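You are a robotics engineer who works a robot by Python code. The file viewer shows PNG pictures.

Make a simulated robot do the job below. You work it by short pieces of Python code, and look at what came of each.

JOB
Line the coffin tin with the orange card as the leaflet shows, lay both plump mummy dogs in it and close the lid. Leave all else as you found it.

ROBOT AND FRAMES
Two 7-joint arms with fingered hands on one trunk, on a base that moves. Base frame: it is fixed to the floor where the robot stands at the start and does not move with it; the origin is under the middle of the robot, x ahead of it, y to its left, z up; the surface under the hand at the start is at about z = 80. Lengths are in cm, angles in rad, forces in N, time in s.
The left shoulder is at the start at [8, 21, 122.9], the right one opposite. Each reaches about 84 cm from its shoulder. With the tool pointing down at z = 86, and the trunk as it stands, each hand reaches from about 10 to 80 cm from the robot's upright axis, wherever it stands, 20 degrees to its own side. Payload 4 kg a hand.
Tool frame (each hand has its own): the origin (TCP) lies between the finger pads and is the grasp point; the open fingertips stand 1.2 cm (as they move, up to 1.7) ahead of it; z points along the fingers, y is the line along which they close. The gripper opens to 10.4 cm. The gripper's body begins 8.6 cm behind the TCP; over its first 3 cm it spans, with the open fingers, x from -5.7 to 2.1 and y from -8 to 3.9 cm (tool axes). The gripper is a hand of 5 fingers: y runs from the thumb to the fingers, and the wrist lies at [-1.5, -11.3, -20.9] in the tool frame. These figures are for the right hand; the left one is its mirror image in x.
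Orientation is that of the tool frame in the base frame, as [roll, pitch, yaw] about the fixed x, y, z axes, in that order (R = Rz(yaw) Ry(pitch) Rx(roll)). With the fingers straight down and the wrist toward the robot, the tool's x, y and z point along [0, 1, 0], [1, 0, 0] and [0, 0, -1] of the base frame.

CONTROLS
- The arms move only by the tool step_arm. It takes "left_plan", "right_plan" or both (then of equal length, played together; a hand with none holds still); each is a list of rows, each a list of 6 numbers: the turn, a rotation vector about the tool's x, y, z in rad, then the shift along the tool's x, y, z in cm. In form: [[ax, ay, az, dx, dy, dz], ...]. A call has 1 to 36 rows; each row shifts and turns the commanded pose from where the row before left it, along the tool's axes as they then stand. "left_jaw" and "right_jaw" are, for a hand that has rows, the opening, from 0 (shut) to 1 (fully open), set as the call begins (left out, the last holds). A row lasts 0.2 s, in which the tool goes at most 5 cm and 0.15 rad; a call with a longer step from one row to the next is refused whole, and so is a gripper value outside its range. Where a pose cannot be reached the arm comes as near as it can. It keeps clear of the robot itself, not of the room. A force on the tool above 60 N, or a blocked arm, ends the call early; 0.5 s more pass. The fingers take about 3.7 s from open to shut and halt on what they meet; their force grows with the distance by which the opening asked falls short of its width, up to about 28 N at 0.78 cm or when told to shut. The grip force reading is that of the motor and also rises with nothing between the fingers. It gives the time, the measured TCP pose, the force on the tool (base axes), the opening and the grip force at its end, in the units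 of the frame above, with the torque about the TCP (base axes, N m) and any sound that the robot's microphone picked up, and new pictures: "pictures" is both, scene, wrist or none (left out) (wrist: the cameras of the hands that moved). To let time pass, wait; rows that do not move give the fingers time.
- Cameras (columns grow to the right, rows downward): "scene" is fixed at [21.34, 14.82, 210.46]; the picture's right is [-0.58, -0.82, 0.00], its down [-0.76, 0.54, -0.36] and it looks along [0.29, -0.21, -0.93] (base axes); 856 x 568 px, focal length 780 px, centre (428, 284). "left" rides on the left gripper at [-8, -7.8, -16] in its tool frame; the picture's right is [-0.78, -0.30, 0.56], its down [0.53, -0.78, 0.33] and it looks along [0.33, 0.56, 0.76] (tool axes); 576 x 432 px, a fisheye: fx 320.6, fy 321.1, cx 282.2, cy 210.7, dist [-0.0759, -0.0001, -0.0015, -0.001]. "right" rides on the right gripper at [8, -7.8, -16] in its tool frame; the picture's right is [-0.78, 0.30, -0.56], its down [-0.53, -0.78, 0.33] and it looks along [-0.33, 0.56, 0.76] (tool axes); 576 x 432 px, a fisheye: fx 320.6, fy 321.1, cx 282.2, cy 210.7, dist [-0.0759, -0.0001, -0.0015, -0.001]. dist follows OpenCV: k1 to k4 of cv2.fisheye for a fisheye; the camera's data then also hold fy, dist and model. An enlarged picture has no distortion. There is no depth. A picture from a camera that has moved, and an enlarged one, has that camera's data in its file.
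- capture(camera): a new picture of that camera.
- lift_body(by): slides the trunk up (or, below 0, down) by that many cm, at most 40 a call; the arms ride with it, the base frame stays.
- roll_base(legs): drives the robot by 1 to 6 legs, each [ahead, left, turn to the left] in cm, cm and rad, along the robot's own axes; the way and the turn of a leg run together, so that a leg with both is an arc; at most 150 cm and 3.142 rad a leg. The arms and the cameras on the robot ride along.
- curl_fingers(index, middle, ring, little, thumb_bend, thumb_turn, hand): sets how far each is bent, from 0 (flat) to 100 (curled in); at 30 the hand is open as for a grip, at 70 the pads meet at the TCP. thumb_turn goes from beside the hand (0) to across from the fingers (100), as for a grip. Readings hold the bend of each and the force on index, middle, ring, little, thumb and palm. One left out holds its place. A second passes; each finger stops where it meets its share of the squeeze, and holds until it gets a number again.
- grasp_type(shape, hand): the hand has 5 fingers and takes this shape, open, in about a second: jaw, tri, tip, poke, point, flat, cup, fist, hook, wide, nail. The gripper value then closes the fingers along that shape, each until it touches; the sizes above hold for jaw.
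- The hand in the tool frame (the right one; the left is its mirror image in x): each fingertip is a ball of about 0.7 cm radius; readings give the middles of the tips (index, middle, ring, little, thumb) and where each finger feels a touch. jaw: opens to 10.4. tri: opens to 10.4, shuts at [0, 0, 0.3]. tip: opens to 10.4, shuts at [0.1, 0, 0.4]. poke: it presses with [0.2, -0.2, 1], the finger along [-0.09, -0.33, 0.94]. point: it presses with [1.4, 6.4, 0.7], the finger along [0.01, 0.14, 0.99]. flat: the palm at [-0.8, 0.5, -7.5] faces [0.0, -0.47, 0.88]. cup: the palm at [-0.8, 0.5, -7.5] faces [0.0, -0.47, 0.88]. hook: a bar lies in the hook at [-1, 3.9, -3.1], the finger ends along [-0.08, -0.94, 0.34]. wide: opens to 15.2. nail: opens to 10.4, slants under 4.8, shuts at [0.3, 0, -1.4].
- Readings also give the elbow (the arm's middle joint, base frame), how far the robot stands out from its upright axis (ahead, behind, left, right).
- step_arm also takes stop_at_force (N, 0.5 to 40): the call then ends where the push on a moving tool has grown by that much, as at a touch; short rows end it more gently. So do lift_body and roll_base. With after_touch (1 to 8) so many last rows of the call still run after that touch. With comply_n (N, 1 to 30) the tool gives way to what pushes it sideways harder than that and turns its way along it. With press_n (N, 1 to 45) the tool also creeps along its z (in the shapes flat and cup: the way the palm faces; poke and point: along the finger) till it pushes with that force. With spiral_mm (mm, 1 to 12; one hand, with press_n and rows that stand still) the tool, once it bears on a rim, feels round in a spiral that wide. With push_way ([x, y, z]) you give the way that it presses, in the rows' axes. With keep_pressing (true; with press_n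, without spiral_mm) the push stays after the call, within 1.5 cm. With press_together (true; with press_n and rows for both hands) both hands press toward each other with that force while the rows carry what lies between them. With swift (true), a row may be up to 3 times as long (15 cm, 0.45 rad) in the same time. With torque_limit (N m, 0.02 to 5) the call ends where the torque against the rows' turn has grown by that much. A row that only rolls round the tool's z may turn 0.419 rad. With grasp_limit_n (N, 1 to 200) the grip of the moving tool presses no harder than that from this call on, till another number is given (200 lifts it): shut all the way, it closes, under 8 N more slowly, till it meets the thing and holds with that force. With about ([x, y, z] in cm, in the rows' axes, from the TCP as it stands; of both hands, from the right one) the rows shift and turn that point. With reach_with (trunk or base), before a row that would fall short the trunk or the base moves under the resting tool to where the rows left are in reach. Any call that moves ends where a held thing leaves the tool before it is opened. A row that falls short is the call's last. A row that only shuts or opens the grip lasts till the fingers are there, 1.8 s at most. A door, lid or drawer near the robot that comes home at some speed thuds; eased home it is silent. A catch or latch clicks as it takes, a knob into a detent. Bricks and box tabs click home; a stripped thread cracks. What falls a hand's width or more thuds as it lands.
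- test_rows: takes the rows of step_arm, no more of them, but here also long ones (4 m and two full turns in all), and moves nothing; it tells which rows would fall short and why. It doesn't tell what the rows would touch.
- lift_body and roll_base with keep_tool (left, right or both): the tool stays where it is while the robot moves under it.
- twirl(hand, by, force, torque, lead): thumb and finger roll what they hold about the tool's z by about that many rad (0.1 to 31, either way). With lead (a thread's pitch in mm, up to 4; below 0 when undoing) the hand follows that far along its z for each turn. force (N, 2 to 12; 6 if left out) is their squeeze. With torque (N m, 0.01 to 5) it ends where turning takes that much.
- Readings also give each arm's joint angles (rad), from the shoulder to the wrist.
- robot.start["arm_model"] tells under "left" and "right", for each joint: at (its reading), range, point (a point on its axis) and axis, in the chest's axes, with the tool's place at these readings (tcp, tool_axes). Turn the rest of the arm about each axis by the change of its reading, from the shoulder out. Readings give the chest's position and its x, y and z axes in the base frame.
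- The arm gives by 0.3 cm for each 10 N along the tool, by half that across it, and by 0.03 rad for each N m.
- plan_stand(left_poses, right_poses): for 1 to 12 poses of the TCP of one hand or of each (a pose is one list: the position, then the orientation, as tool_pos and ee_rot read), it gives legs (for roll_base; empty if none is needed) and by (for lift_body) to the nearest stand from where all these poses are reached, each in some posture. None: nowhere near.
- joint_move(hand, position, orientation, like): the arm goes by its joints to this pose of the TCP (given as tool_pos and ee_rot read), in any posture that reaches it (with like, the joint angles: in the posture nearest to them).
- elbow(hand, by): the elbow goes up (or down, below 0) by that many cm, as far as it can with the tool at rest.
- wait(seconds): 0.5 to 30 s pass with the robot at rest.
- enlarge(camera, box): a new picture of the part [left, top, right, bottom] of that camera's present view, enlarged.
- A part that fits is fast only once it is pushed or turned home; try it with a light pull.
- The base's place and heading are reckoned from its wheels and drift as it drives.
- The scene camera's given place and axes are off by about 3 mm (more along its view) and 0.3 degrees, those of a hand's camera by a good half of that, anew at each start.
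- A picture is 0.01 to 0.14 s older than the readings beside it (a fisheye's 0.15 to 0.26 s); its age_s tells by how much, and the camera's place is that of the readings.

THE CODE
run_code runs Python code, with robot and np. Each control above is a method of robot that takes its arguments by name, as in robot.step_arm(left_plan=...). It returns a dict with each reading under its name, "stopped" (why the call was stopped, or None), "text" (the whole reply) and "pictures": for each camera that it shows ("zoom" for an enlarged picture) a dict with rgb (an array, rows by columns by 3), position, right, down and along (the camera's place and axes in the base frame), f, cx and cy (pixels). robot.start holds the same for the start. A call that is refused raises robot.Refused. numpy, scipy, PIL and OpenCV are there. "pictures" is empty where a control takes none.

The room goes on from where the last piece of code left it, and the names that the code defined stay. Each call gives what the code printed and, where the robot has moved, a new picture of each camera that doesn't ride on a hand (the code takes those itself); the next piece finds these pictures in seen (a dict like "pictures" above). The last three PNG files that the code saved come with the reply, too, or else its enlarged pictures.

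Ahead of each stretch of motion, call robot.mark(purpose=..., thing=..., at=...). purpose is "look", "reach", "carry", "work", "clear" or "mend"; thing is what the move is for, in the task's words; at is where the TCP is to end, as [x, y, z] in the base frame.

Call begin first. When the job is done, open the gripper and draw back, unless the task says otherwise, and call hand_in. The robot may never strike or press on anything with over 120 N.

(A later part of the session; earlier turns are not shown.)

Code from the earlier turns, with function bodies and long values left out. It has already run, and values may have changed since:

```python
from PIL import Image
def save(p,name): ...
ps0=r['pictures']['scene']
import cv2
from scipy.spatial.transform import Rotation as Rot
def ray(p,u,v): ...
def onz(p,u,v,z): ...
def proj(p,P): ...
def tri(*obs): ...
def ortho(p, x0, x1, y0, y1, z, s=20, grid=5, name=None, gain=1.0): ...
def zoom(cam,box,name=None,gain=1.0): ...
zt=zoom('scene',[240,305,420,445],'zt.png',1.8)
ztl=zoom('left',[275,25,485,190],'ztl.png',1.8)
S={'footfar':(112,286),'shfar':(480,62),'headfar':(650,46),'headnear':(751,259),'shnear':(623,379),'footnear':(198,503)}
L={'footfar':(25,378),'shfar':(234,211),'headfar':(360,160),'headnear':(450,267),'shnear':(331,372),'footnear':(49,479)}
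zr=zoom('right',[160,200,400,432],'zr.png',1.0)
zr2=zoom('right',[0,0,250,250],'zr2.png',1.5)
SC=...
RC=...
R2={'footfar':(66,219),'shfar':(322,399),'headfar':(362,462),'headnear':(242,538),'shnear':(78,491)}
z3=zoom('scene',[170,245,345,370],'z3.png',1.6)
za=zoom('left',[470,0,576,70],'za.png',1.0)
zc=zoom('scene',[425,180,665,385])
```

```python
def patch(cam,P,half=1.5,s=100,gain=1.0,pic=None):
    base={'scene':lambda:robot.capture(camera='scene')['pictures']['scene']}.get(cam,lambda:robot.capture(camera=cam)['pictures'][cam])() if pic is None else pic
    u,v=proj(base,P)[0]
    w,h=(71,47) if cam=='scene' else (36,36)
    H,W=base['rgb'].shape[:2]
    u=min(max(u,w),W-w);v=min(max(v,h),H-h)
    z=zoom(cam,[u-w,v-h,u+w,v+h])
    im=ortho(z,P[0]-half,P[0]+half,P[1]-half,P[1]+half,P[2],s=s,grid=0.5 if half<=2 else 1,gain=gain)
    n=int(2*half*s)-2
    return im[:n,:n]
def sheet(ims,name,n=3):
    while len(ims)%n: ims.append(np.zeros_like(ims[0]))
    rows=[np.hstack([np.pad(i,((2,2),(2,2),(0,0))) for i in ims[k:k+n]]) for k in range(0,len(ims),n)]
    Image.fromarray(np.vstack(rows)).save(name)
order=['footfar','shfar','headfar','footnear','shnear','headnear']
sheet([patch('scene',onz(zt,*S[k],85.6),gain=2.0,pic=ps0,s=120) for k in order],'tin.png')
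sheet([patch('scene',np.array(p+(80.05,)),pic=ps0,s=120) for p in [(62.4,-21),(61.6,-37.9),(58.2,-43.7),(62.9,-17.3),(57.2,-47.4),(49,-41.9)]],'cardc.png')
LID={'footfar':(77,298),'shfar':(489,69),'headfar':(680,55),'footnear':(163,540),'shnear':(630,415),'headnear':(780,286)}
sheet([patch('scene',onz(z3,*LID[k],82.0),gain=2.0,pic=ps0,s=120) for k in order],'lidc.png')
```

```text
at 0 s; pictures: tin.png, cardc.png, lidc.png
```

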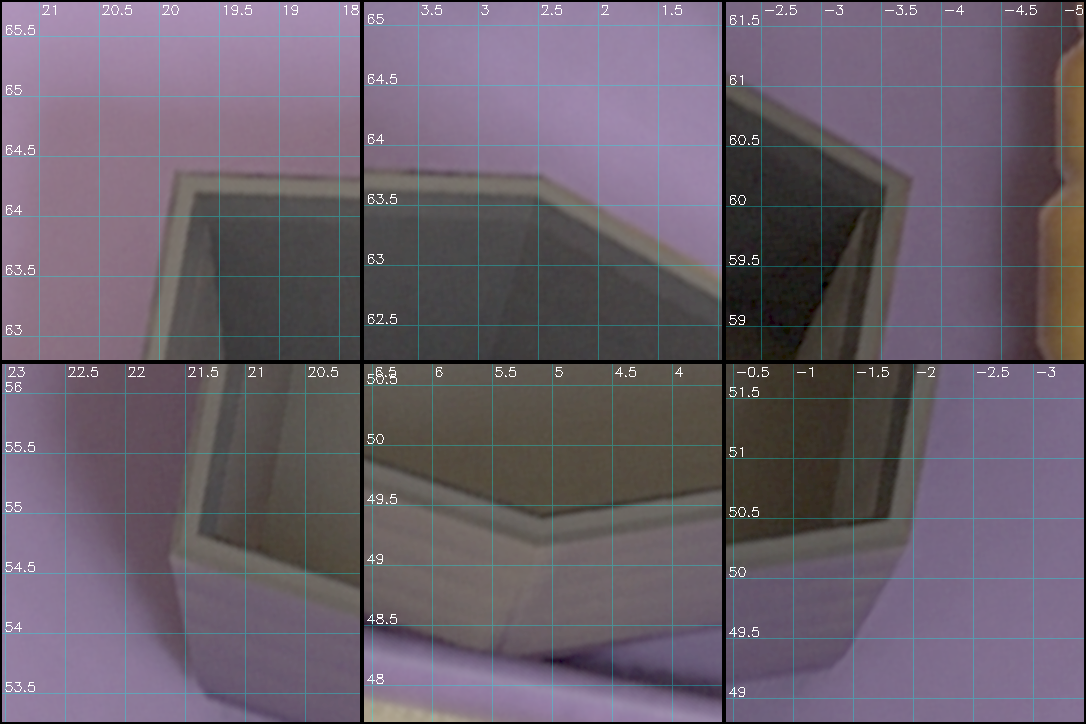

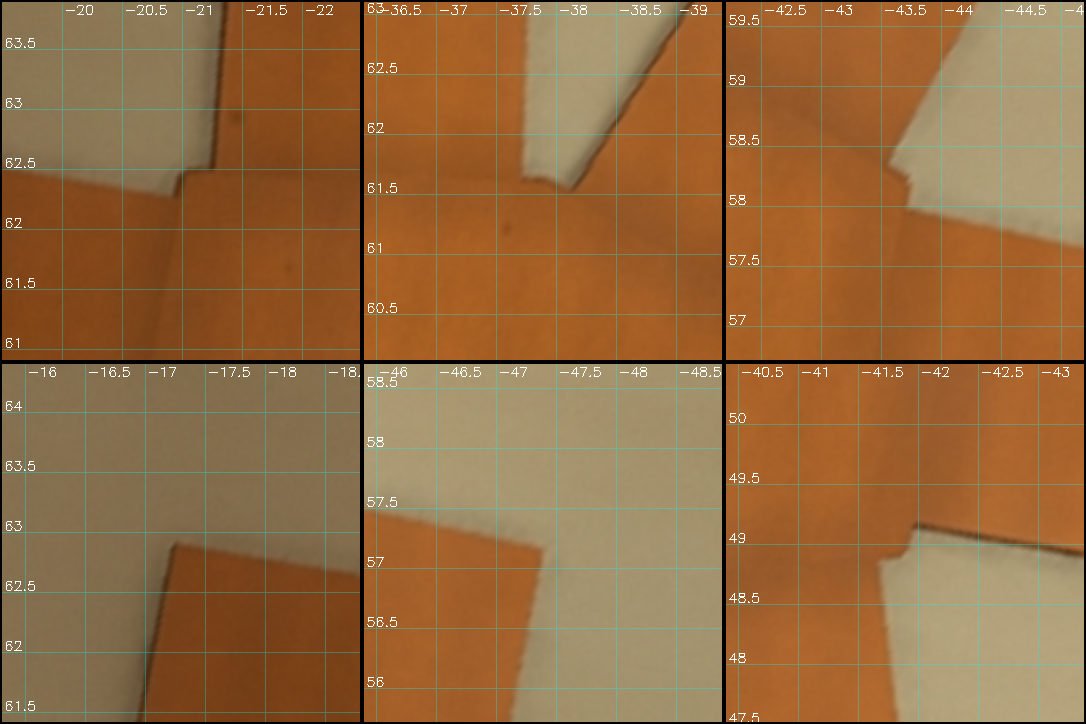

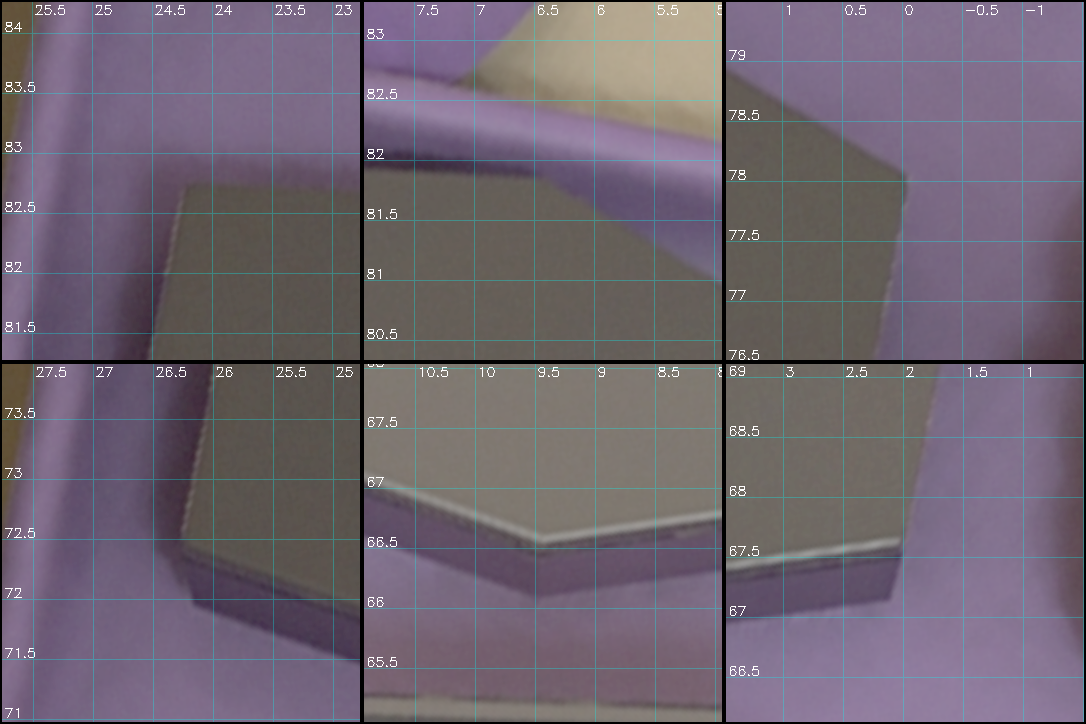

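```python
from scipy.spatial.transform import Slerp
D=np.radians
st=dict(robot.start)
def upd(r):
    for k,v in r.items():
        if k!='pictures': st[k]=v
    return r
def pose(h): return np.array(st[h+'_tool_pos'],float),Rot.from_euler('xyz',st[h+'_ee_rot']).as_matrix()
def ori(yaw,tilt=0,roll=0):
    a,t=D(yaw),D(tilt); f=np.array([np.cos(a),np.sin(a),0]); l=np.array([-np.sin(a),np.cos(a),0]); up=np.array([0,0,1.])
    R=np.stack([l,np.cos(t)*f+np.sin(t)*up,np.sin(t)*f-np.cos(t)*up],1)
    return Rot.from_rotvec(f*D(roll)).as_matrix()@R
def rows(h,wps,step=4.0,turn=0.13,start=None):
    p,R=pose(h) if start is None else start; out=[]
    for w in wps:
        q=np.array(w[0],float); Q=R if w[1] is None else w[1]; s=w[2] if len(w)>2 else step
        rv=Rot.from_matrix(R.T@Q).as_rotvec()
        n=max(1,int(np.ceil(max(np.linalg.norm(q-p)/s,np.linalg.norm(rv)/turn)-1e-6)))
        d=(q-p)/n
        for i in range(n):
            out.append([float(x) for x in list(rv/n)+list(R.T@d)]); R=R@Rot.from_rotvec(rv/n).as_matrix()
        p=q
    return out
def show(h):
    print('stopped:',st.get('stopped'),'t',st['clock'])
    for k in ['tool_pos','ee_rot','wrist_force','wrist_torque','grip_width','grasp_force','finger forces','fingertips','joint angles','elbow']: print(' ',k,st[h+'_'+k])
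    for l in st['text'].split('\n'):
        if any(w in l.lower() for w in ['sound','touch','mean','click','thud','heard']): print(' ',l)
def go(h,wps,jaw=None,step=4.0,turn=0.13,still=0,quiet=False,**kw):
    a={h+'_plan':rows(h,wps,step,turn)+[[0.]*6]*still}
    if jaw is not None: a[h+'_jaw']=jaw
    r=upd(robot.step_arm(**a,**kw))
    if not quiet: show(h)
    return r
def tips(h):
    p,R=pose(h); return (p+np.array(st[h+'_fingertips'])@R.T).round(2)
TA=-10.9; U=np.array([np.cos(D(TA)),np.sin(D(TA)),0]); V=np.array([-U[1],U[0],0]); Z=np.array([0,0,1.]); U0=44.93
A=np.array([53.58,-19.05,80.05]);B=np.array([47.88,-35.08,80.05]);C0=np.array([55.7,-31.7,80.05])
G0=A+(B-A)*11.8/17
Rz=Rot.from_euler('z',8.67,degrees=True).as_matrix()
G1=G0+U*(U0+0.4-G0@U)+V*1.0
C1=G1+Rz@(C0-G0)
print(G0,G1,C1)
TIN={'footfar':(64.19,19.70),'shfar':(63.57,2.50),'headfar':(60.15,-3.53),'headnear':(50.49,-1.80),'shnear':(49.40,5.09),'footnear':(54.83,21.40)}
wps=[(C0+Z*3,ori(-19.6)),(C0+Z*1.5,None),(C1+Z*1.5,ori(TA)),(G1-U*3+Z*2,ori(TA,30)),(G1-U*2.3,ori(TA,60)),(G1+Z*2.3,ori(TA,-10)),(G1+Z*12,ori(TA,30)),([50,10,92],ori(-18.4,30)),([50,10,88],ori(-18.4,30))]
print(robot.test_rows(right_plan=rows('right',wps,step=10,turn=0.3))['text'])
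```

```text
[ 49.62352941 -30.17670588  80.05      ] [ 40.87234775 -27.47312116  80.05      ] [ 47.10900848 -28.06302175  80.05      ]
every row is in reach
right fingertips at the last pose, as now bent (base frame): [[54.9, 8.9, 90.6], [54.5, 7.3, 90.6], [53.8, 5.7, 90.9], [52.3, 4.7, 92.5], [45.1, 11.6, 84.9]]
at 0 s; pictures: scene
```

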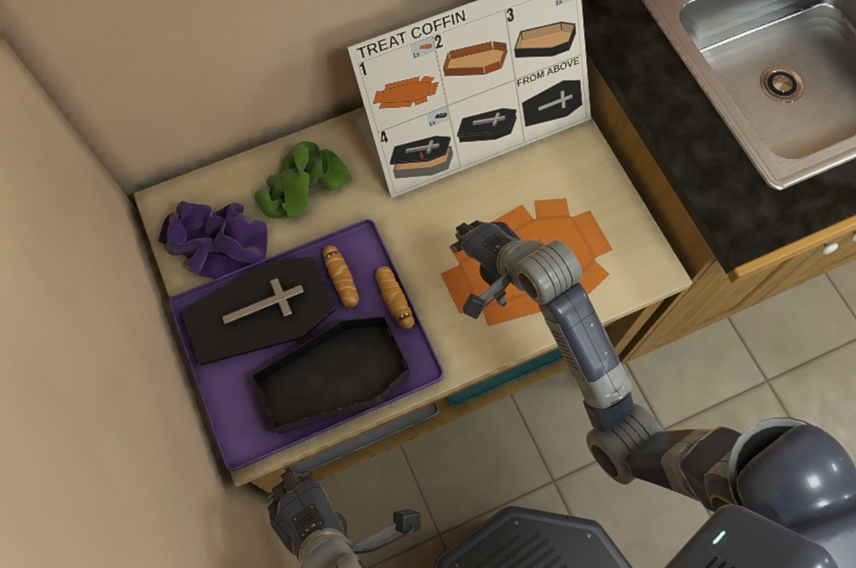

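```python
robot.mark(purpose='reach',thing='orange card',at=[55.7,-31.7,81.6])
r=go('right',[([55.6,-28.5,87],ori(-15)),([55.7,-31.7,83.2],ori(-19.6),2.6)],jaw=0.6)
print(tips('right'))
r=go('right',[([55.7,-31.7,81.0],None)],step=0.3,stop_at_force=2.5,pictures='wrist')
print(tips('right')); print(r['text'])
save(r['pictures']['right'],'r.png')
```

```text
stopped: None t 2.1
  tool_pos [55.58, -31.74, 83.48]
  ee_rot [3.141, 0.001, 1.235]
  wrist_force [1.5, 0.1, -0.7]
  wrist_torque [0.0, -0.01, -0.01]
  grip_width 6.36
  grasp_force 0.1
  finger forces [0.1, 0.1, 0.1, 0.0, 0.0, 0.1]
  fingertips [[0.54, 3.78, 0.41], [-1.15, 3.86, 0.45], [-2.71, 3.9, 0.03], [-4.31, 4.04, -1.17], [0.01, -3.94, 0.29]]
  joint angles [0.086, 0.368, 0.188, 1.492, -0.106, -1.204, 0.056]
  elbow [16.86, -21.44, 94.07]
[[ 59.33 -32.48  83.07]
 [ 58.85 -34.1   83.03]
 [ 58.37 -35.58  83.46]
 [ 57.97 -37.14  84.66]
 [ 51.86 -30.43  83.19]]
stopped: stopped in row 9 (right hand): the force on the tool changed by as much as was asked; the commanded pose now lies on the row's line, as far along as the tool got t 4.4
  tool_pos [55.73, -31.61, 81.29]
  ee_rot [3.141, 0.001, 1.235]
  wrist_force [0.0, -0.5, -0.3]
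  wrist_torque [0.02, 0.02, 0.01]
  grip_width 6.34
  grasp_force 0.1
  finger forces [0.0, 0.1, 0.0, 0.1, 0.1, 0.0]
  fingertips [[0.54, 3.78, 0.41], [-1.09, 3.79, 0.48], [-2.71, 3.9, 0.03], [-4.31, 4.04, -1.17], [0.01, -3.94, 0.29]]
  joint angles [0.082, 0.351, 0.188, 1.44, -0.108, -1.138, 0.068]
  elbow [16.59, -21.4, 94.07]
[[ 59.48 -32.35  80.88]
 [ 58.95 -33.89  80.81]
 [ 58.52 -35.45  81.27]
 [ 58.12 -37.01  82.47]
 [ 52.01 -30.3   81.  ]]
clock: 4.4
left_tool_pos: [36.94, 21.44, 98.83]
left_ee_rot: [-3.139, -0.001, 1.57]
left_wrist_force: [0.0, 0.8, -0.4]
left_wrist_torque: [0.07, 0.04, 0.02]
left_grip_width: 10.37
left_grasp_force: 0.1
left_shape: jaw
left_bend: [30.0, 30.0, 30.0, 30.0, 30.0, 97.0]
left_finger forces: [0.0, 0.0, 0.0, 0.0, 0.0, 0.0]
left_fingertips: [[-0.54, 5.84, 0.27], [1.07, 5.9, 0.42], [2.86, 5.98, 0.0], [4.29, 5.69, -1.9], [0.04, -5.9, 0.19]]
left_joint angles: [-0.002, 0.202, 0.126, 2.409, 0.056, -1.967, -0.089]
left_elbow: [12.07, 20.86, 93.05]
right_tool_pos: [55.73, -31.61, 81.29]
right_ee_rot: [3.141, 0.001, 1.235]
right_wrist_force: [0.0, -0.5, -0.3]
right_wrist_torque: [0.02, 0.02, 0.01]
right_grip_width: 6.34
right_grasp_force: 0.1
right_shape: jaw
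right_bend: [46.0, 46.0, 46.0, 46.0, 45.0, 99.0]
right_finger forces: [0.0, 0.1, 0.0, 0.1, 0.1, 0.0]
right_fingertips: [[0.54, 3.78, 0.41], [-1.09, 3.79, 0.48], [-2.71, 3.9, 0.03], [-4.31, 4.04, -1.17], [0.01, -3.94, 0.29]]
right_joint angles: [0.082, 0.351, 0.188, 1.44, -0.108, -1.138, 0.068]
right_elbow: [16.59, -21.4, 94.07]
right joints allow a turn about the tool's z of: [2.094, -2.094]
trunk travel left (down, up): [-60.4, 23.6]
robot x, y, heading: [0.09, -0.07, -0.002]
stands out: [62.2, 27.0, 27.8, 38.2]
chest position: [0.26, 0.05, 122.87]
chest axes: [[1.0, 0.0, -0.002], [0.0, 1.0, 0.0001], [0.002, -0.0001, 1.0]]
stopped in row 9 (right hand): the force on the tool changed by as much as was asked; the commanded pose now lies on the row's line, as far along as the tool got
at 4 s; pictures: scene, r.png
```

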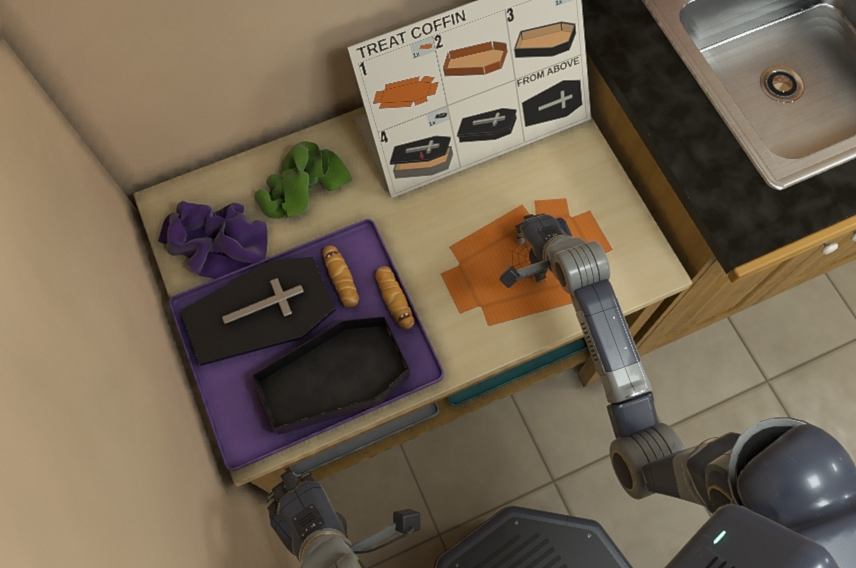

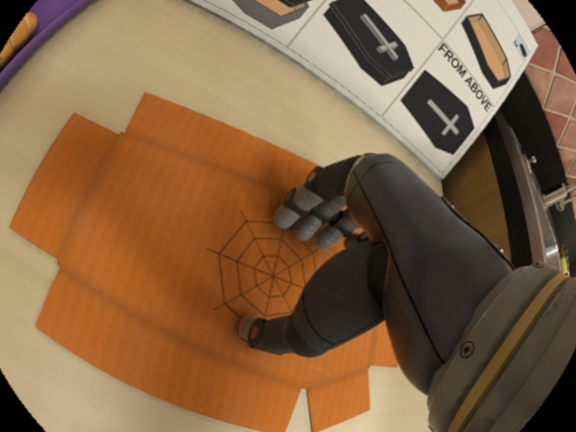

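```python
p,R=pose('right')
tgt=np.array([C1[0],C1[1]+0.1,p[2]])
robot.mark(purpose='work',thing='orange card',at=tgt.round(1).tolist())
rw=rows('right',[(p,ori(-19.25,1.3))])+[[0.]*6]*2+rows('right',[(tgt,ori(-19.25+8.67,1.3))],step=0.9,start=(p,ori(-19.25,1.3)))
r=upd(robot.step_arm(right_plan=rw,press_n=5,pictures='wrist')); show('right'); print(tips('right'))
pr=r['pictures']['right']; save(pr,'r.png')
zc=zoom('scene',[430,220,680,400])
ortho(zc,30,62,-48,-8,80.05,s=24,grid=5,name='o1.png')
ortho(pr,30,62,-48,-8,80.05,s=24,grid=5,name='o2.png');
```

```text
stopped: None t 7.7
  tool_pos [47.13, -27.94, 81.33]
  ee_rot [3.115, -0.003, 1.378]
  wrist_force [-0.7, 0.4, 3.7]
  wrist_torque [0.0, 0.07, 0.02]
  grip_width 6.44
  grasp_force 11.5
  finger forces [0.0, 1.2, 0.0, 0.1, 2.4, 0.0]
  fingertips [[0.64, 3.63, 0.39], [-1.09, 3.79, 0.48], [-2.71, 3.9, 0.03], [-4.31, 4.04, -1.17], [-0.06, -4.09, 0.32]]
  joint angles [0.061, 0.035, 0.168, 1.777, 0.019, -1.138, -0.037]
  elbow [7.45, -20.75, 92.78]
  right_touch: [-, [-0.89, 3.82, 1.18], -, -, [0.25, -4.57, 1.03]]
[[ 50.82 -28.01  81.04]
 [ 50.65 -29.74  80.95]
 [ 50.44 -31.35  81.4 ]
 [ 50.24 -32.94  82.59]
 [ 43.11 -27.22  80.9 ]]
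at 8 s; pictures: scene, r.png, o1.png, o2.png
```

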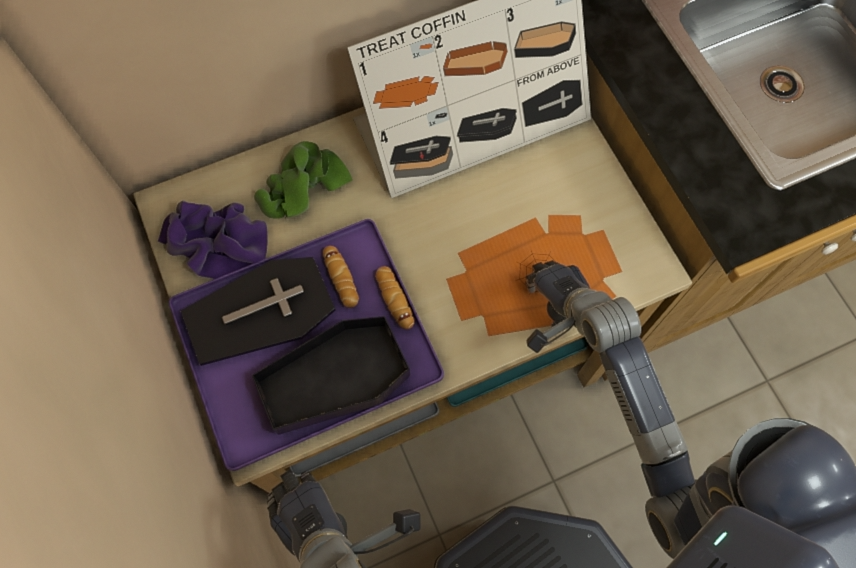

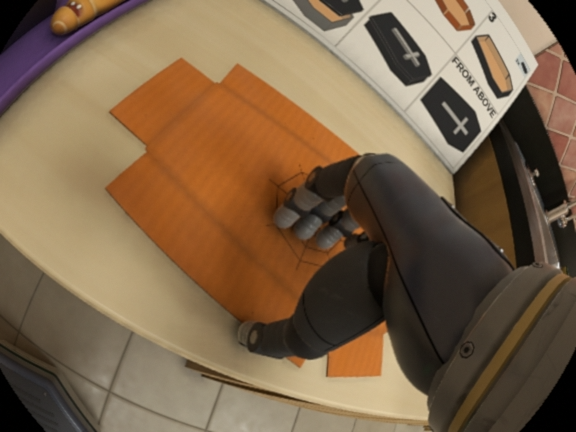

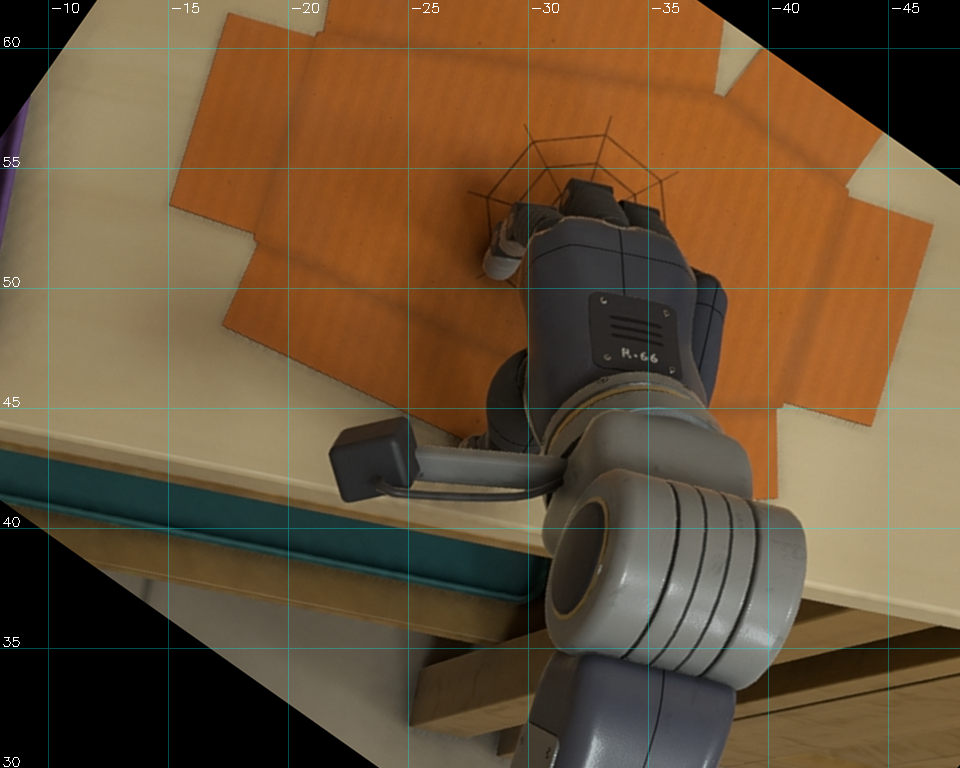

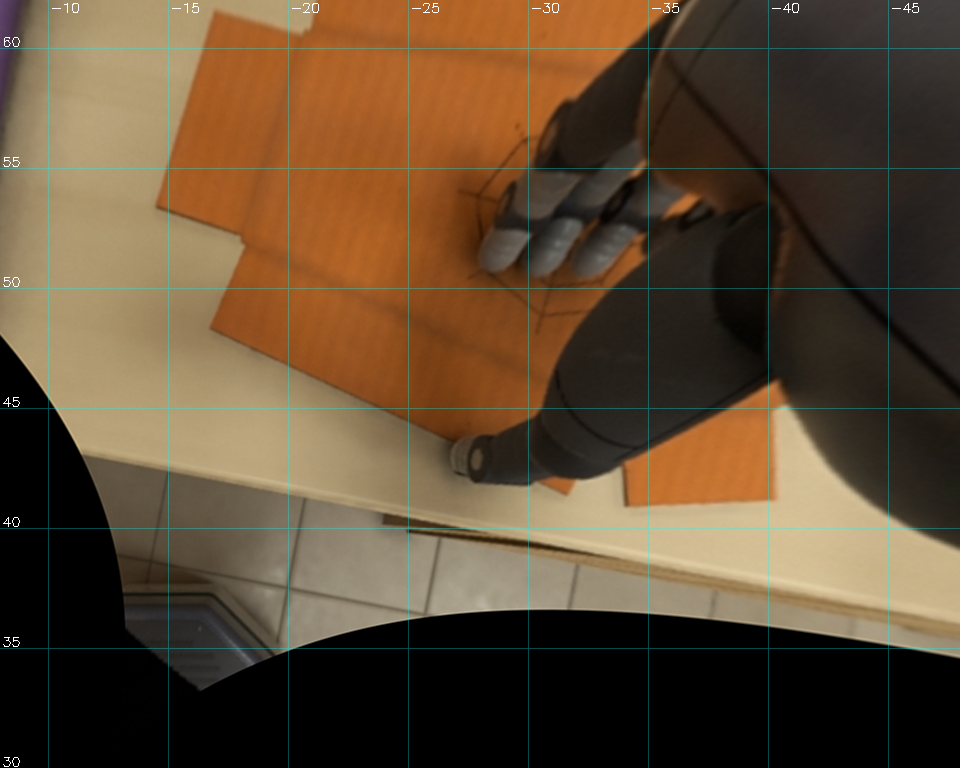

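```python
A=np.array([52.0,-18.45,80.1]); ang=25.6
e=np.array([-np.sin(D(ang)),-np.cos(D(ang)),0]); n=np.array([np.cos(D(ang)),-np.sin(D(ang)),0])
G0=A+11.8*e
FT=np.array([-0.2,5.85,0.35])
def tcp_for(P,R,off): return np.array(P,float)-R@np.array(off,float)
F0=G0+0.7*n+Z*0.7
R1=ori(-14,8); R2=ori(-22,38,2.5)
wp=[(pose('right')[0]+Z*1.5-U*0.3,None),(tcp_for(F0+U*1.3+Z*3.0,R1,FT),R1,1.3),(tcp_for(F0+Z*1.0,R2,FT),R2,2)]
print([ (w[0]+ (w[1]@np.array([0,-5.9,0.2])))@U-U0 for w in wp[1:]])
robot.mark(purpose='mend',thing='orange card',at=tcp_for(F0,R2,FT).round(1).tolist())
r=go('right',wp,jaw=1.0,turn=0.11)
print(tips('right'))
r=go('right',[(tcp_for(F0-Z*0.6,R2,FT),R2)],step=0.25,stop_at_force=2.5,pictures='wrist')
print(tips('right')); save(r['pictures']['right'],'r.png')
zl=zoom('left',[490,0,576,120],'zl.png',1.4)
```

```text
[np.float64(-3.025245005982846), np.float64(-1.77490251234439)]
stopped: None t 11.2
  tool_pos [43.12, -27.27, 78.26]
  ee_rot [2.482, -0.045, 1.191]
  wrist_force [-0.5, 0.0, -1.0]
  wrist_torque [-0.01, 0.03, 0.02]
  grip_width 9.66
  grasp_force 0.0
  finger forces [0.0, 0.0, 0.0, 0.0, 0.0, 0.1]
  fingertips [[0.6, 5.78, 0.26], [-1.09, 5.91, 0.42], [-2.77, 5.91, 0.11], [-4.24, 5.69, -1.91], [0.01, -6.06, 0.08]]
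  joint angles [-0.255, -0.447, 0.126, 1.649, -1.646, -0.476, 1.904]
  elbow [-6.22, -24.47, 96.58]
[[ 47.68 -28.61  81.62]
 [ 47.24 -30.25  81.5 ]
 [ 46.44 -31.74  81.67]
 [ 44.56 -32.65  83.06]
 [ 38.78 -25.35  74.49]]
stopped: stopped in row 6 (right hand): the force on the tool changed by as much as was asked; the commanded pose now lies on the row's line, as far along as the tool got t 13.0
  tool_pos [43.19, -27.19, 77.35]
  ee_rot [2.474, -0.044, 1.191]
  wrist_force [-1.3, -0.2, 1.3]
  wrist_torque [-0.09, -0.11, -0.03]
  grip_width 9.71
  grasp_force 0.0
  finger forces [0.1, 1.4, 0.1, 0.0, 0.0, 0.0]
  fingertips [[0.59, 5.89, 0.27], [-1.09, 6.0, 0.34], [-2.8, 6.06, -0.01], [-4.24, 5.69, -1.91], [0.01, -6.06, 0.08]]
  joint angles [-0.281, -0.438, 0.131, 1.607, -1.703, -0.503, 1.974]
  elbow [-5.9, -24.85, 96.58]
  right_touch: [-, [-1.08, 5.57, 0.76], -, -, -]
[[ 47.8  -28.56  80.81]
 [ 47.3  -30.17  80.75]
 [ 46.51 -31.7   80.98]
 [ 44.59 -32.55  82.18]
 [ 38.88 -25.28  73.54]]
at 13 s; pictures: scene, r.png, zl.png
```

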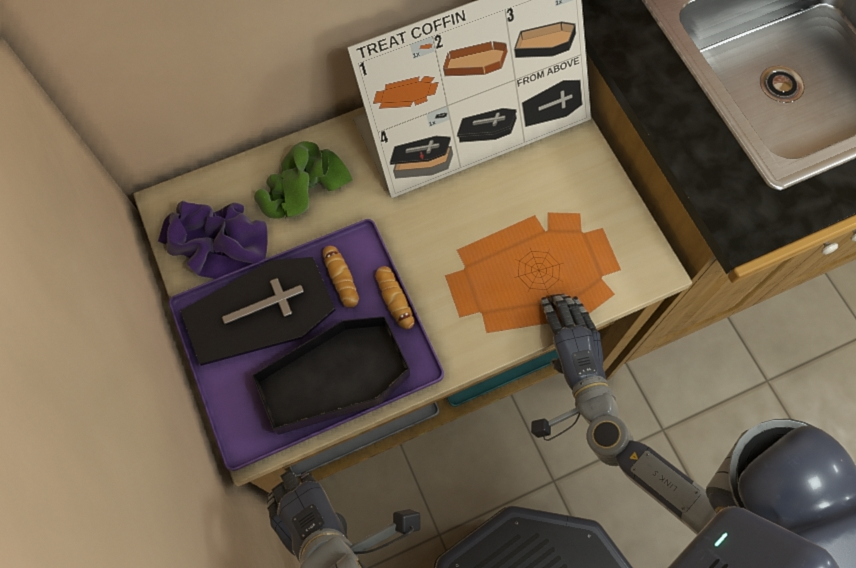

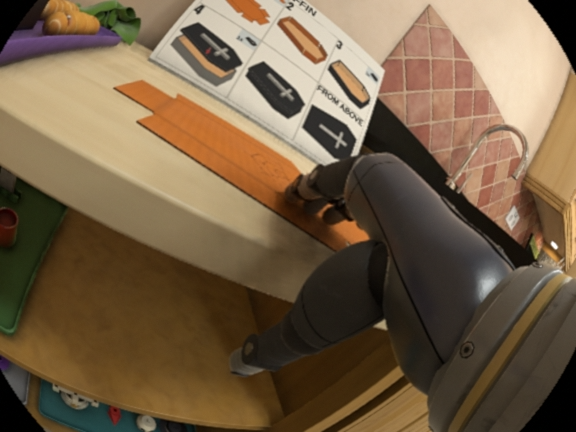

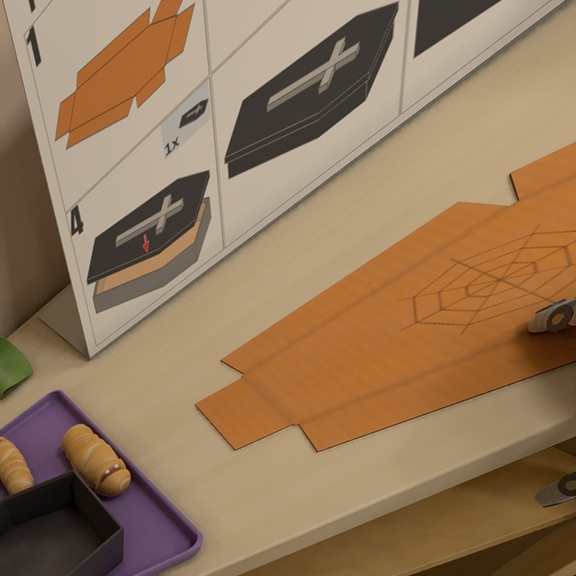

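```python
from scipy.optimize import least_squares
from scipy import ndimage as ndi
# card frame: origin mid-length, a = across (far +), b = along (foot +)
HL=11.6; BASE=np.array([(4.55,HL),(7.0,HL-16.8),(4.75,-HL),(-4.75,-HL),(-7.0,HL-16.8),(-4.55,HL)])  # footfar, shfar, headfar, headnear, shnear, footnear
FH=3.8
def card_pts(folds=(0,)*6):
    # edges: 0 far long,1 far shoulder,2 head,3 near shoulder,4 near long,5 foot
    out=[]
    for i in range(6):
        a,b=BASE[i],BASE[(i+1)%6]; t=(b-a)/np.linalg.norm(b-a); nn=np.array([-t[1],t[0]])
        if nn@(a+b)<0: nn=-nn
        c,s=np.cos(D(folds[i])),np.sin(D(folds[i]))
        a1,b1=a+0.22*t,b-0.22*t
        out+=[[*a,0],[*a1,0],[*(a1+FH*c*nn),FH*s],[*(b1+FH*c*nn),FH*s],[*b1,0]]
    return np.array(out)
def place(P,x,y,yaw,z): return P@Rot.from_euler('z',yaw,degrees=True).as_matrix().T+np.array([x,y,z])
def orange(p):
    h=cv2.cvtColor(cv2.GaussianBlur(np.asarray(p['rgb']).astype(np.uint8),(3,3),0),cv2.COLOR_RGB2HSV)
    return (h[...,0]>6)&(h[...,0]<19)&(h[...,1]>150)&(h[...,2]>70)
def fit_card(p,guess,z,skip=()):
    m=orange(p); m=ndi.binary_closing(m,iterations=2); sd=ndi.distance_transform_edt(~m)-ndi.distance_transform_edt(m)
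    P=card_pts(); Q=[]
    for i in range(6):
        if i in skip: continue
        for j in (1,2,3):
            a,b=P[5*i+j],P[5*i+j+1]; k=int(np.linalg.norm(b-a)*2)
            Q+=[a+(b-a)*s for s in np.linspace(0.15,0.85,k)]
    Q=np.array(Q)
    def f(x):
        uv=proj(p,place(Q,*x,z)); return ndi.map_coordinates(sd,[uv[:,1],uv[:,0]],order=1,mode='nearest')
    x=np.array(guess,float)
    for fs in (10,3,1): x=least_squares(f,x,loss='cauchy',f_scale=fs,diff_step=1e-3).x
    return x.round(2),float(np.mean(np.abs(f(x))<2))
def draw(p,polys,name,gain=1.0):
    im=np.asarray(p['rgb']).astype(np.uint8)
    im=(255*(im/255.)**(1/gain)).astype(np.uint8).copy()
    for P,c in polys: cv2.polylines(im,[(proj(p,P)*16).astype(np.int32)],True,c,1,cv2.LINE_AA,4)
    Image.fromarray(im).save(name)
zc=zoom('scene',[420,200,680,380])
cp,q=fit_card(zc,(53.3,-30.8,-17),80.05); print(cp,q)
def crease(cp,z=80.1):
    P=place(card_pts(),*cp,z); return P[25],P[20]
A,B=crease(cp); G0=A+(B-A)*11.8/17; print(A,B,G0,G0@U-U0,A@U-U0,B@U-U0)
p,R=pose('right')
Fm=tips('right')[:2].mean(0)
dy=6.0
Rn=Rot.from_euler('z',dy,degrees=True).as_matrix()@R
off=R.T@(Fm-p)
tgt=tcp_for(Fm-U*3.0-V*0.6,Rn,off)
robot.mark(purpose='work',thing='orange card',at=tgt.round(1).tolist())
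r=upd(robot.step_arm(right_plan=[[0.]*6]*2+rows('right',[(tgt,Rn)],step=0.5),press_n=3,push_way=(R.T@-Z).tolist())); show('right'); print(tips('right'))
zc=zoom('scene',[420,200,680,380])
cp2,q=fit_card(zc,cp+np.array([-2.5,0.5,4]),80.05); print(cp2,q)
draw(zc,[(place(card_pts(),*cp2,80.05),(0,255,255))],'c.png')
```

```text
[ 53.55 -30.99 -17.65] 0.46411483253588515
[ 52.73132317 -18.55648609  80.1       ] [ 45.30286666 -33.82280634  80.1       ] [ 47.57510042 -29.15310838  80.1       ] 7.29950430612854 10.358929174517286 5.951283177686044
stopped: None t 15.4
  tool_pos [39.99, -27.74, 77.28]
  ee_rot [2.474, -0.041, 1.29]
  wrist_force [1.6, 0.7, 2.6]
  wrist_torque [-0.08, -0.14, 0.05]
  grip_width 10.12
  grasp_force 0.1
  finger forces [0.4, 3.0, 0.1, 0.1, 0.0, 0.0]
  fingertips [[0.61, 5.92, 0.24], [-1.09, 6.0, 0.34], [-2.8, 6.06, -0.01], [-4.24, 5.69, -1.91], [0.01, -6.06, 0.08]]
  joint angles [-0.422, -0.585, 0.236, 1.651, -1.868, -0.457, 2.213]
  elbow [-8.75, -28.09, 98.98]
  right_touch: [[0.57, 5.49, 0.69], [-1.01, 5.67, 0.82], -, -, -]
[[ 44.73 -28.62  80.78]
 [ 44.38 -30.29  80.68]
 [ 43.74 -31.89  80.92]
 [ 41.92 -32.92  82.12]
 [ 35.51 -26.28  73.47]]
[ 50.7  -31.11 -16.87] 0.49282296650717705
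at 15 s; pictures: scene, c.png
```

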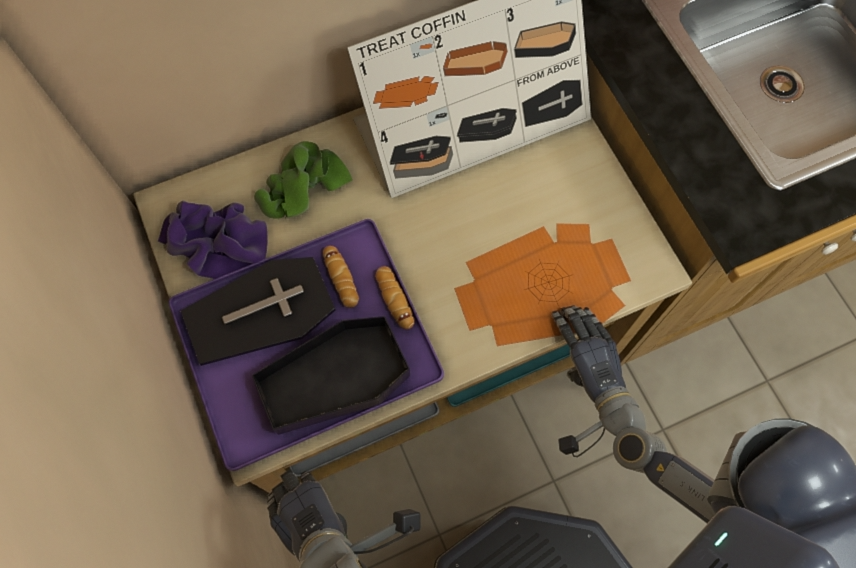

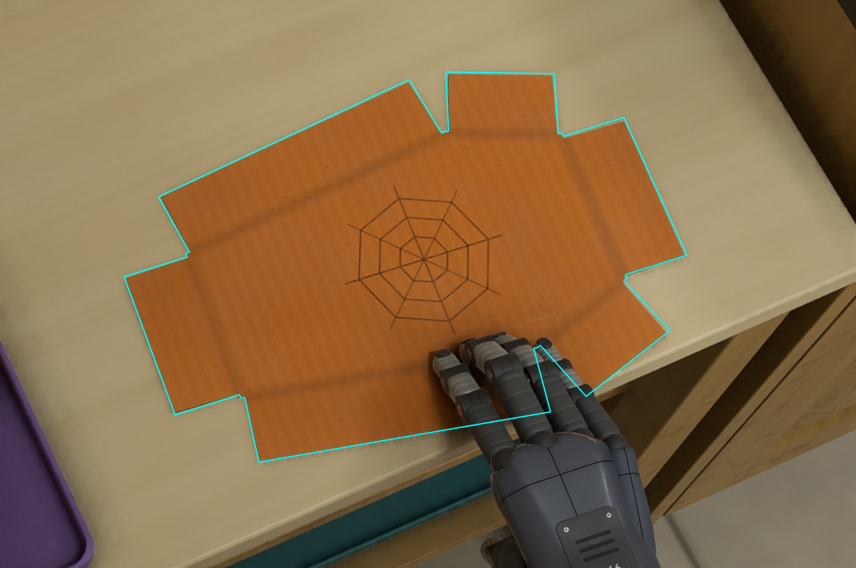

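```python
cp=cp2
A,B=crease(cp); G0=A+(B-A)*11.8/17; du=G0@U-U0; print(du)
p,R=pose('right')
Fm=tips('right')[:2].mean(0); off=R.T@(Fm-p)
Rn=ori(-16,38.2,0.5)
tgt=tcp_for(Fm-U*(du-0.0)-V*0.5,Rn,off)
robot.mark(purpose='work',thing='orange card',at=tgt.round(1).tolist())
r=upd(robot.step_arm(right_plan=rows('right',[(tgt,Rn)],step=0.55),press_n=3,push_way=(R.T@-Z).tolist(),pictures='wrist')); show('right'); print(tips('right'), tips('right')@U-U0)
save(r['pictures']['right'],'r.png')
zc=zoom('scene',[430,220,690,400])
cp,q=fit_card(zc,cp+np.array([-4.3,0.5,1]),80.05); print(cp,q)
A,B=crease(cp); G0=A+(B-A)*11.8/17; print(A,B,G0,G0@U-U0,A@U-U0,B@U-U0)
draw(zc,[(place(card_pts(),*cp,80.05),(0,255,255))],'c.png')
```

```text
4.515015032409288
stopped: None t 17.7
  tool_pos [35.13, -27.5, 77.53]
  ee_rot [2.474, -0.01, 1.289]
  wrist_force [-1.2, -0.4, 2.9]
  wrist_torque [-0.02, -0.1, 0.01]
  grip_width 10.01
  grasp_force 0.0
  finger forces [2.5, 0.1, 0.0, 0.1, 0.0, 0.0]
  fingertips [[0.54, 4.75, 0.49], [-1.08, 5.88, 0.34], [-2.8, 6.06, -0.01], [-4.24, 5.69, -1.91], [0.01, -6.06, 0.08]]
  joint angles [-0.433, -0.726, 0.148, 1.71, -1.909, -0.583, 2.26]
  elbow [-11.56, -29.72, 101.7]
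  right_touch: [[0.96, 5.19, 1.04], -, -, -, -]
[[ 39.15 -28.13  80.09]
 [ 39.46 -29.91  80.89]
 [ 38.91 -31.55  81.26]
 [ 37.09 -32.53  82.51]
 [ 30.62 -26.14  73.72]] [-1.16706159 -0.5260645  -0.75602526 -2.35787659 -9.91946934]
[ 45.61 -31.95 -16.77] 0.17703349282296652
[ 44.60046217 -19.53052604  80.1       ] [ 37.40734645 -34.90913411  80.1       ] [ 39.60759361 -30.20508929  80.1       ] -0.3253336253277439 2.55894589333176 -1.596372057279396
at 18 s; pictures: scene, r.png, c.png
```

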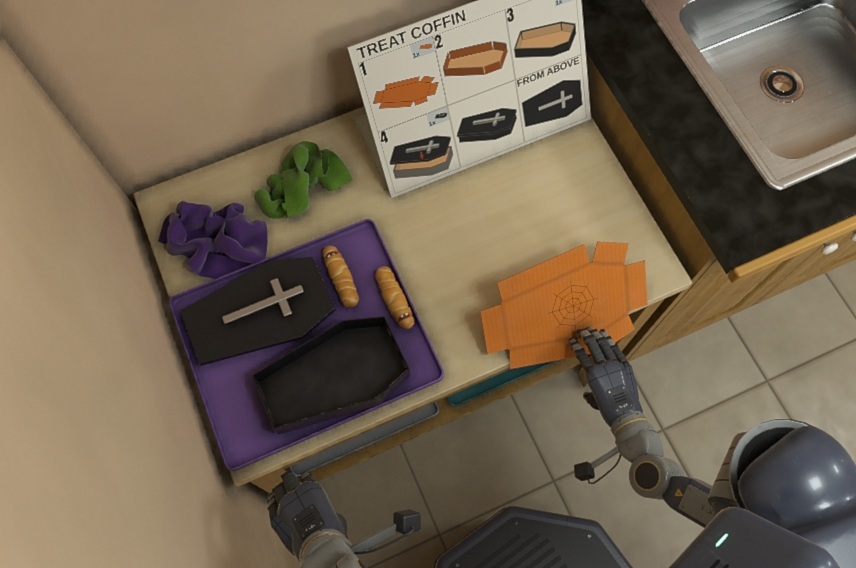

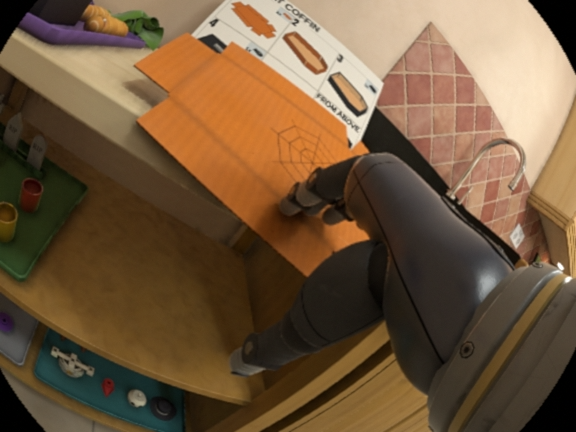

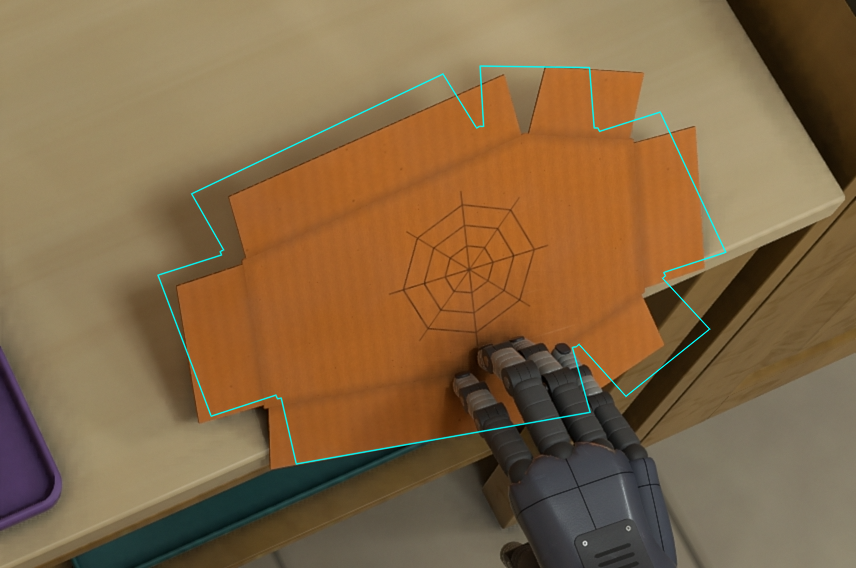

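```python
p,R=pose('right')
tgt=p+Z*1.5+U*0.4
robot.mark(purpose='mend',thing='orange card',at=tgt.round(1).tolist())
r=go('right',[(p+Z*0.8+U*0.4,R,0.13),(tgt,R,0.3)],pictures='wrist'); print(tips('right'), tips('right')@U-U0)
save(r['pictures']['right'],'r.png')
zc=zoom('scene',[430,220,690,400])
cp,q=fit_card(zc,np.array([46,-31,-16.5]),80.05); print(cp,q)
A,B=crease(cp); G0=A+(B-A)*11.8/17; print(A,B,G0,G0@U-U0,A@U-U0,B@U-U0)
draw(zc,[(place(card_pts(),*cp,80.05),(0,255,255))],'c.png')
```

```text
stopped: None t 20.6
  tool_pos [35.77, -27.41, 79.12]
  ee_rot [2.482, -0.012, 1.29]
  wrist_force [0.2, -0.2, -0.1]
  wrist_torque [0.04, 0.0, 0.0]
  grip_width 10.39
  grasp_force 0.0
  finger forces [0.0, 0.0, 0.0, 0.0, 0.0, 0.0]
  fingertips [[0.57, 5.9, 0.24], [-1.18, 5.98, 0.37], [-2.8, 6.06, -0.01], [-4.24, 5.69, -1.91], [-0.07, -6.02, 0.25]]
  joint angles [-0.398, -0.733, 0.157, 1.772, -1.854, -0.525, 2.183]
  elbow [-11.77, -29.08, 101.96]
[[ 40.54 -28.23  82.55]
 [ 40.19 -29.95  82.48]
 [ 39.58 -31.47  82.81]
 [ 37.77 -32.46  84.06]
 [ 31.34 -26.16  75.23]] [ 0.21677057  0.19832918 -0.11324056 -1.70338134 -9.20867716]
[ 45.89 -30.8  -18.89] 0.69377990430622
[ 45.34058102 -18.35168129  80.1       ] [ 37.58349494 -33.45367174  80.1       ] [ 39.95625068 -28.83423936  80.1       ] -0.24218825044029302 3.06279787248657 -1.6986228130860255
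at 21 s; pictures: scene, r.png, c.png
```

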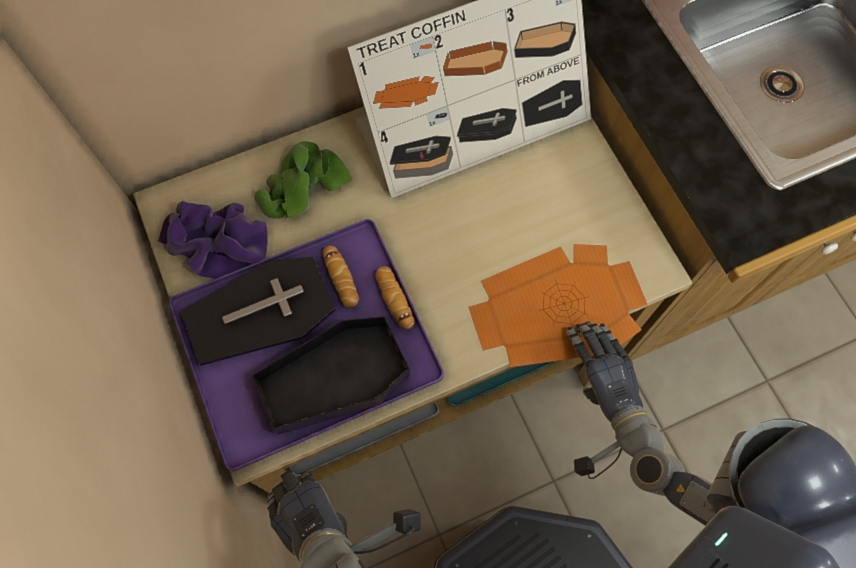

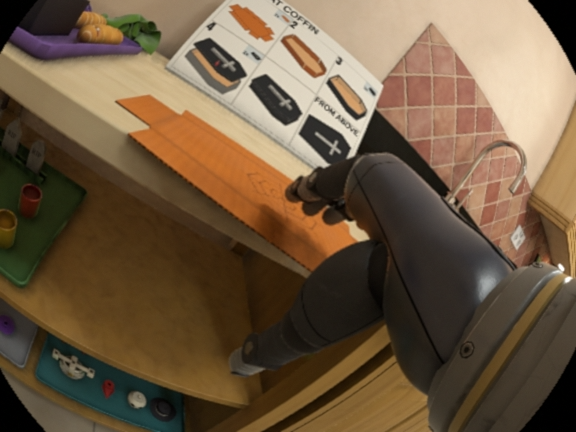

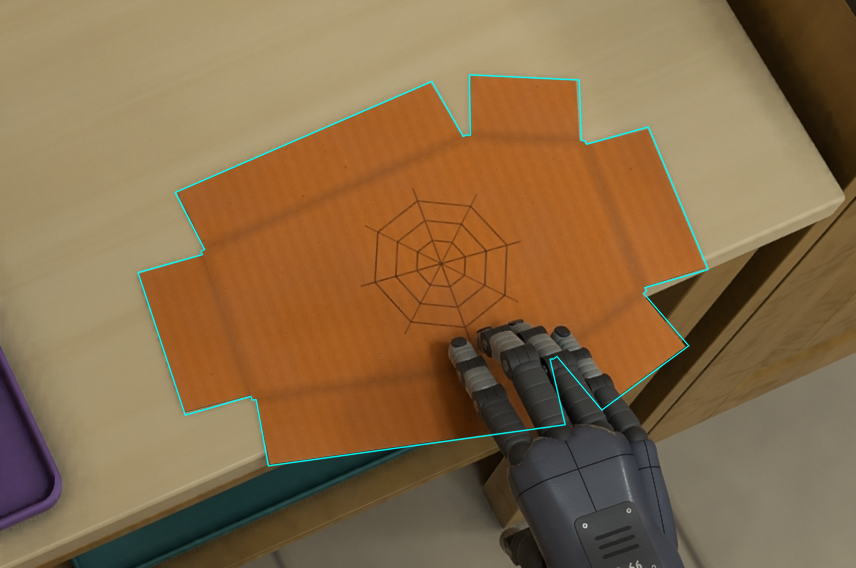

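```python
YA=cp[2]-8.3
n=np.array([np.cos(D(YA)),np.sin(D(YA)),0]); e=np.array([n[1],-n[0],0])
G0=A+11.7*e
Pp=G0-2.1*n+0.6*Z
print(robot.test_rows(right_plan=rows('right',[(Pp,ori(YA,60)),(G0+2.2*Z,ori(YA,0)),(G0+2.1*Z+0.7*n,ori(YA,-20))]))['text'])
robot.mark(purpose='reach',thing='orange card',at=Pp.round(1).tolist())
r=go('right',[(Pp,ori(YA,60))],jaw=0.5,turn=0.07,pictures='wrist'); print(tips('right'), (tips('right')-G0)@n)
save(r['pictures']['right'],'r.png')
zoom('right',[180,150,380,370],'zr.png',1.2)
zc=zoom('scene',[490,270,670,420],'c.png',1.2)
```

```text
every row is in reach
right fingertips at the last pose, as now bent (base frame): [[45.7, -31.1, 79.8], [44.9, -32.6, 79.7], [44.3, -34.2, 80.0], [44.0, -35.7, 81.9], [35.5, -26.5, 83.9]]
stopped: None t 23.1
  tool_pos [38.22, -27.82, 80.55]
  ee_rot [2.09, 0.002, 1.099]
  wrist_force [-0.3, 0.1, -0.3]
  wrist_torque [0.02, -0.04, -0.03]
  grip_width 5.16
  grasp_force 0.1
  finger forces [0.0, 0.1, 0.0, 0.1, 0.0, 0.1]
  fingertips [[0.57, 3.3, 0.42], [-1.11, 3.27, 0.32], [-2.67, 3.37, 0.11], [-4.13, 3.63, -1.29], [0.06, -3.38, 0.26]]
  joint angles [-0.436, -0.513, 0.035, 1.433, -2.126, -1.122, 2.402]
  elbow [-6.76, -27.94, 97.6]
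[[ 40.26 -28.22  83.21]
 [ 39.41 -29.67  83.23]
 [ 38.58 -31.    83.43]
 [ 36.95 -31.8   84.35]
 [ 36.95 -27.11  77.49]] [-0.00990112 -0.10340594 -0.23395396 -1.31827852 -3.46133972]
at 23 s; pictures: scene, r.png, zr.png, c.png
```

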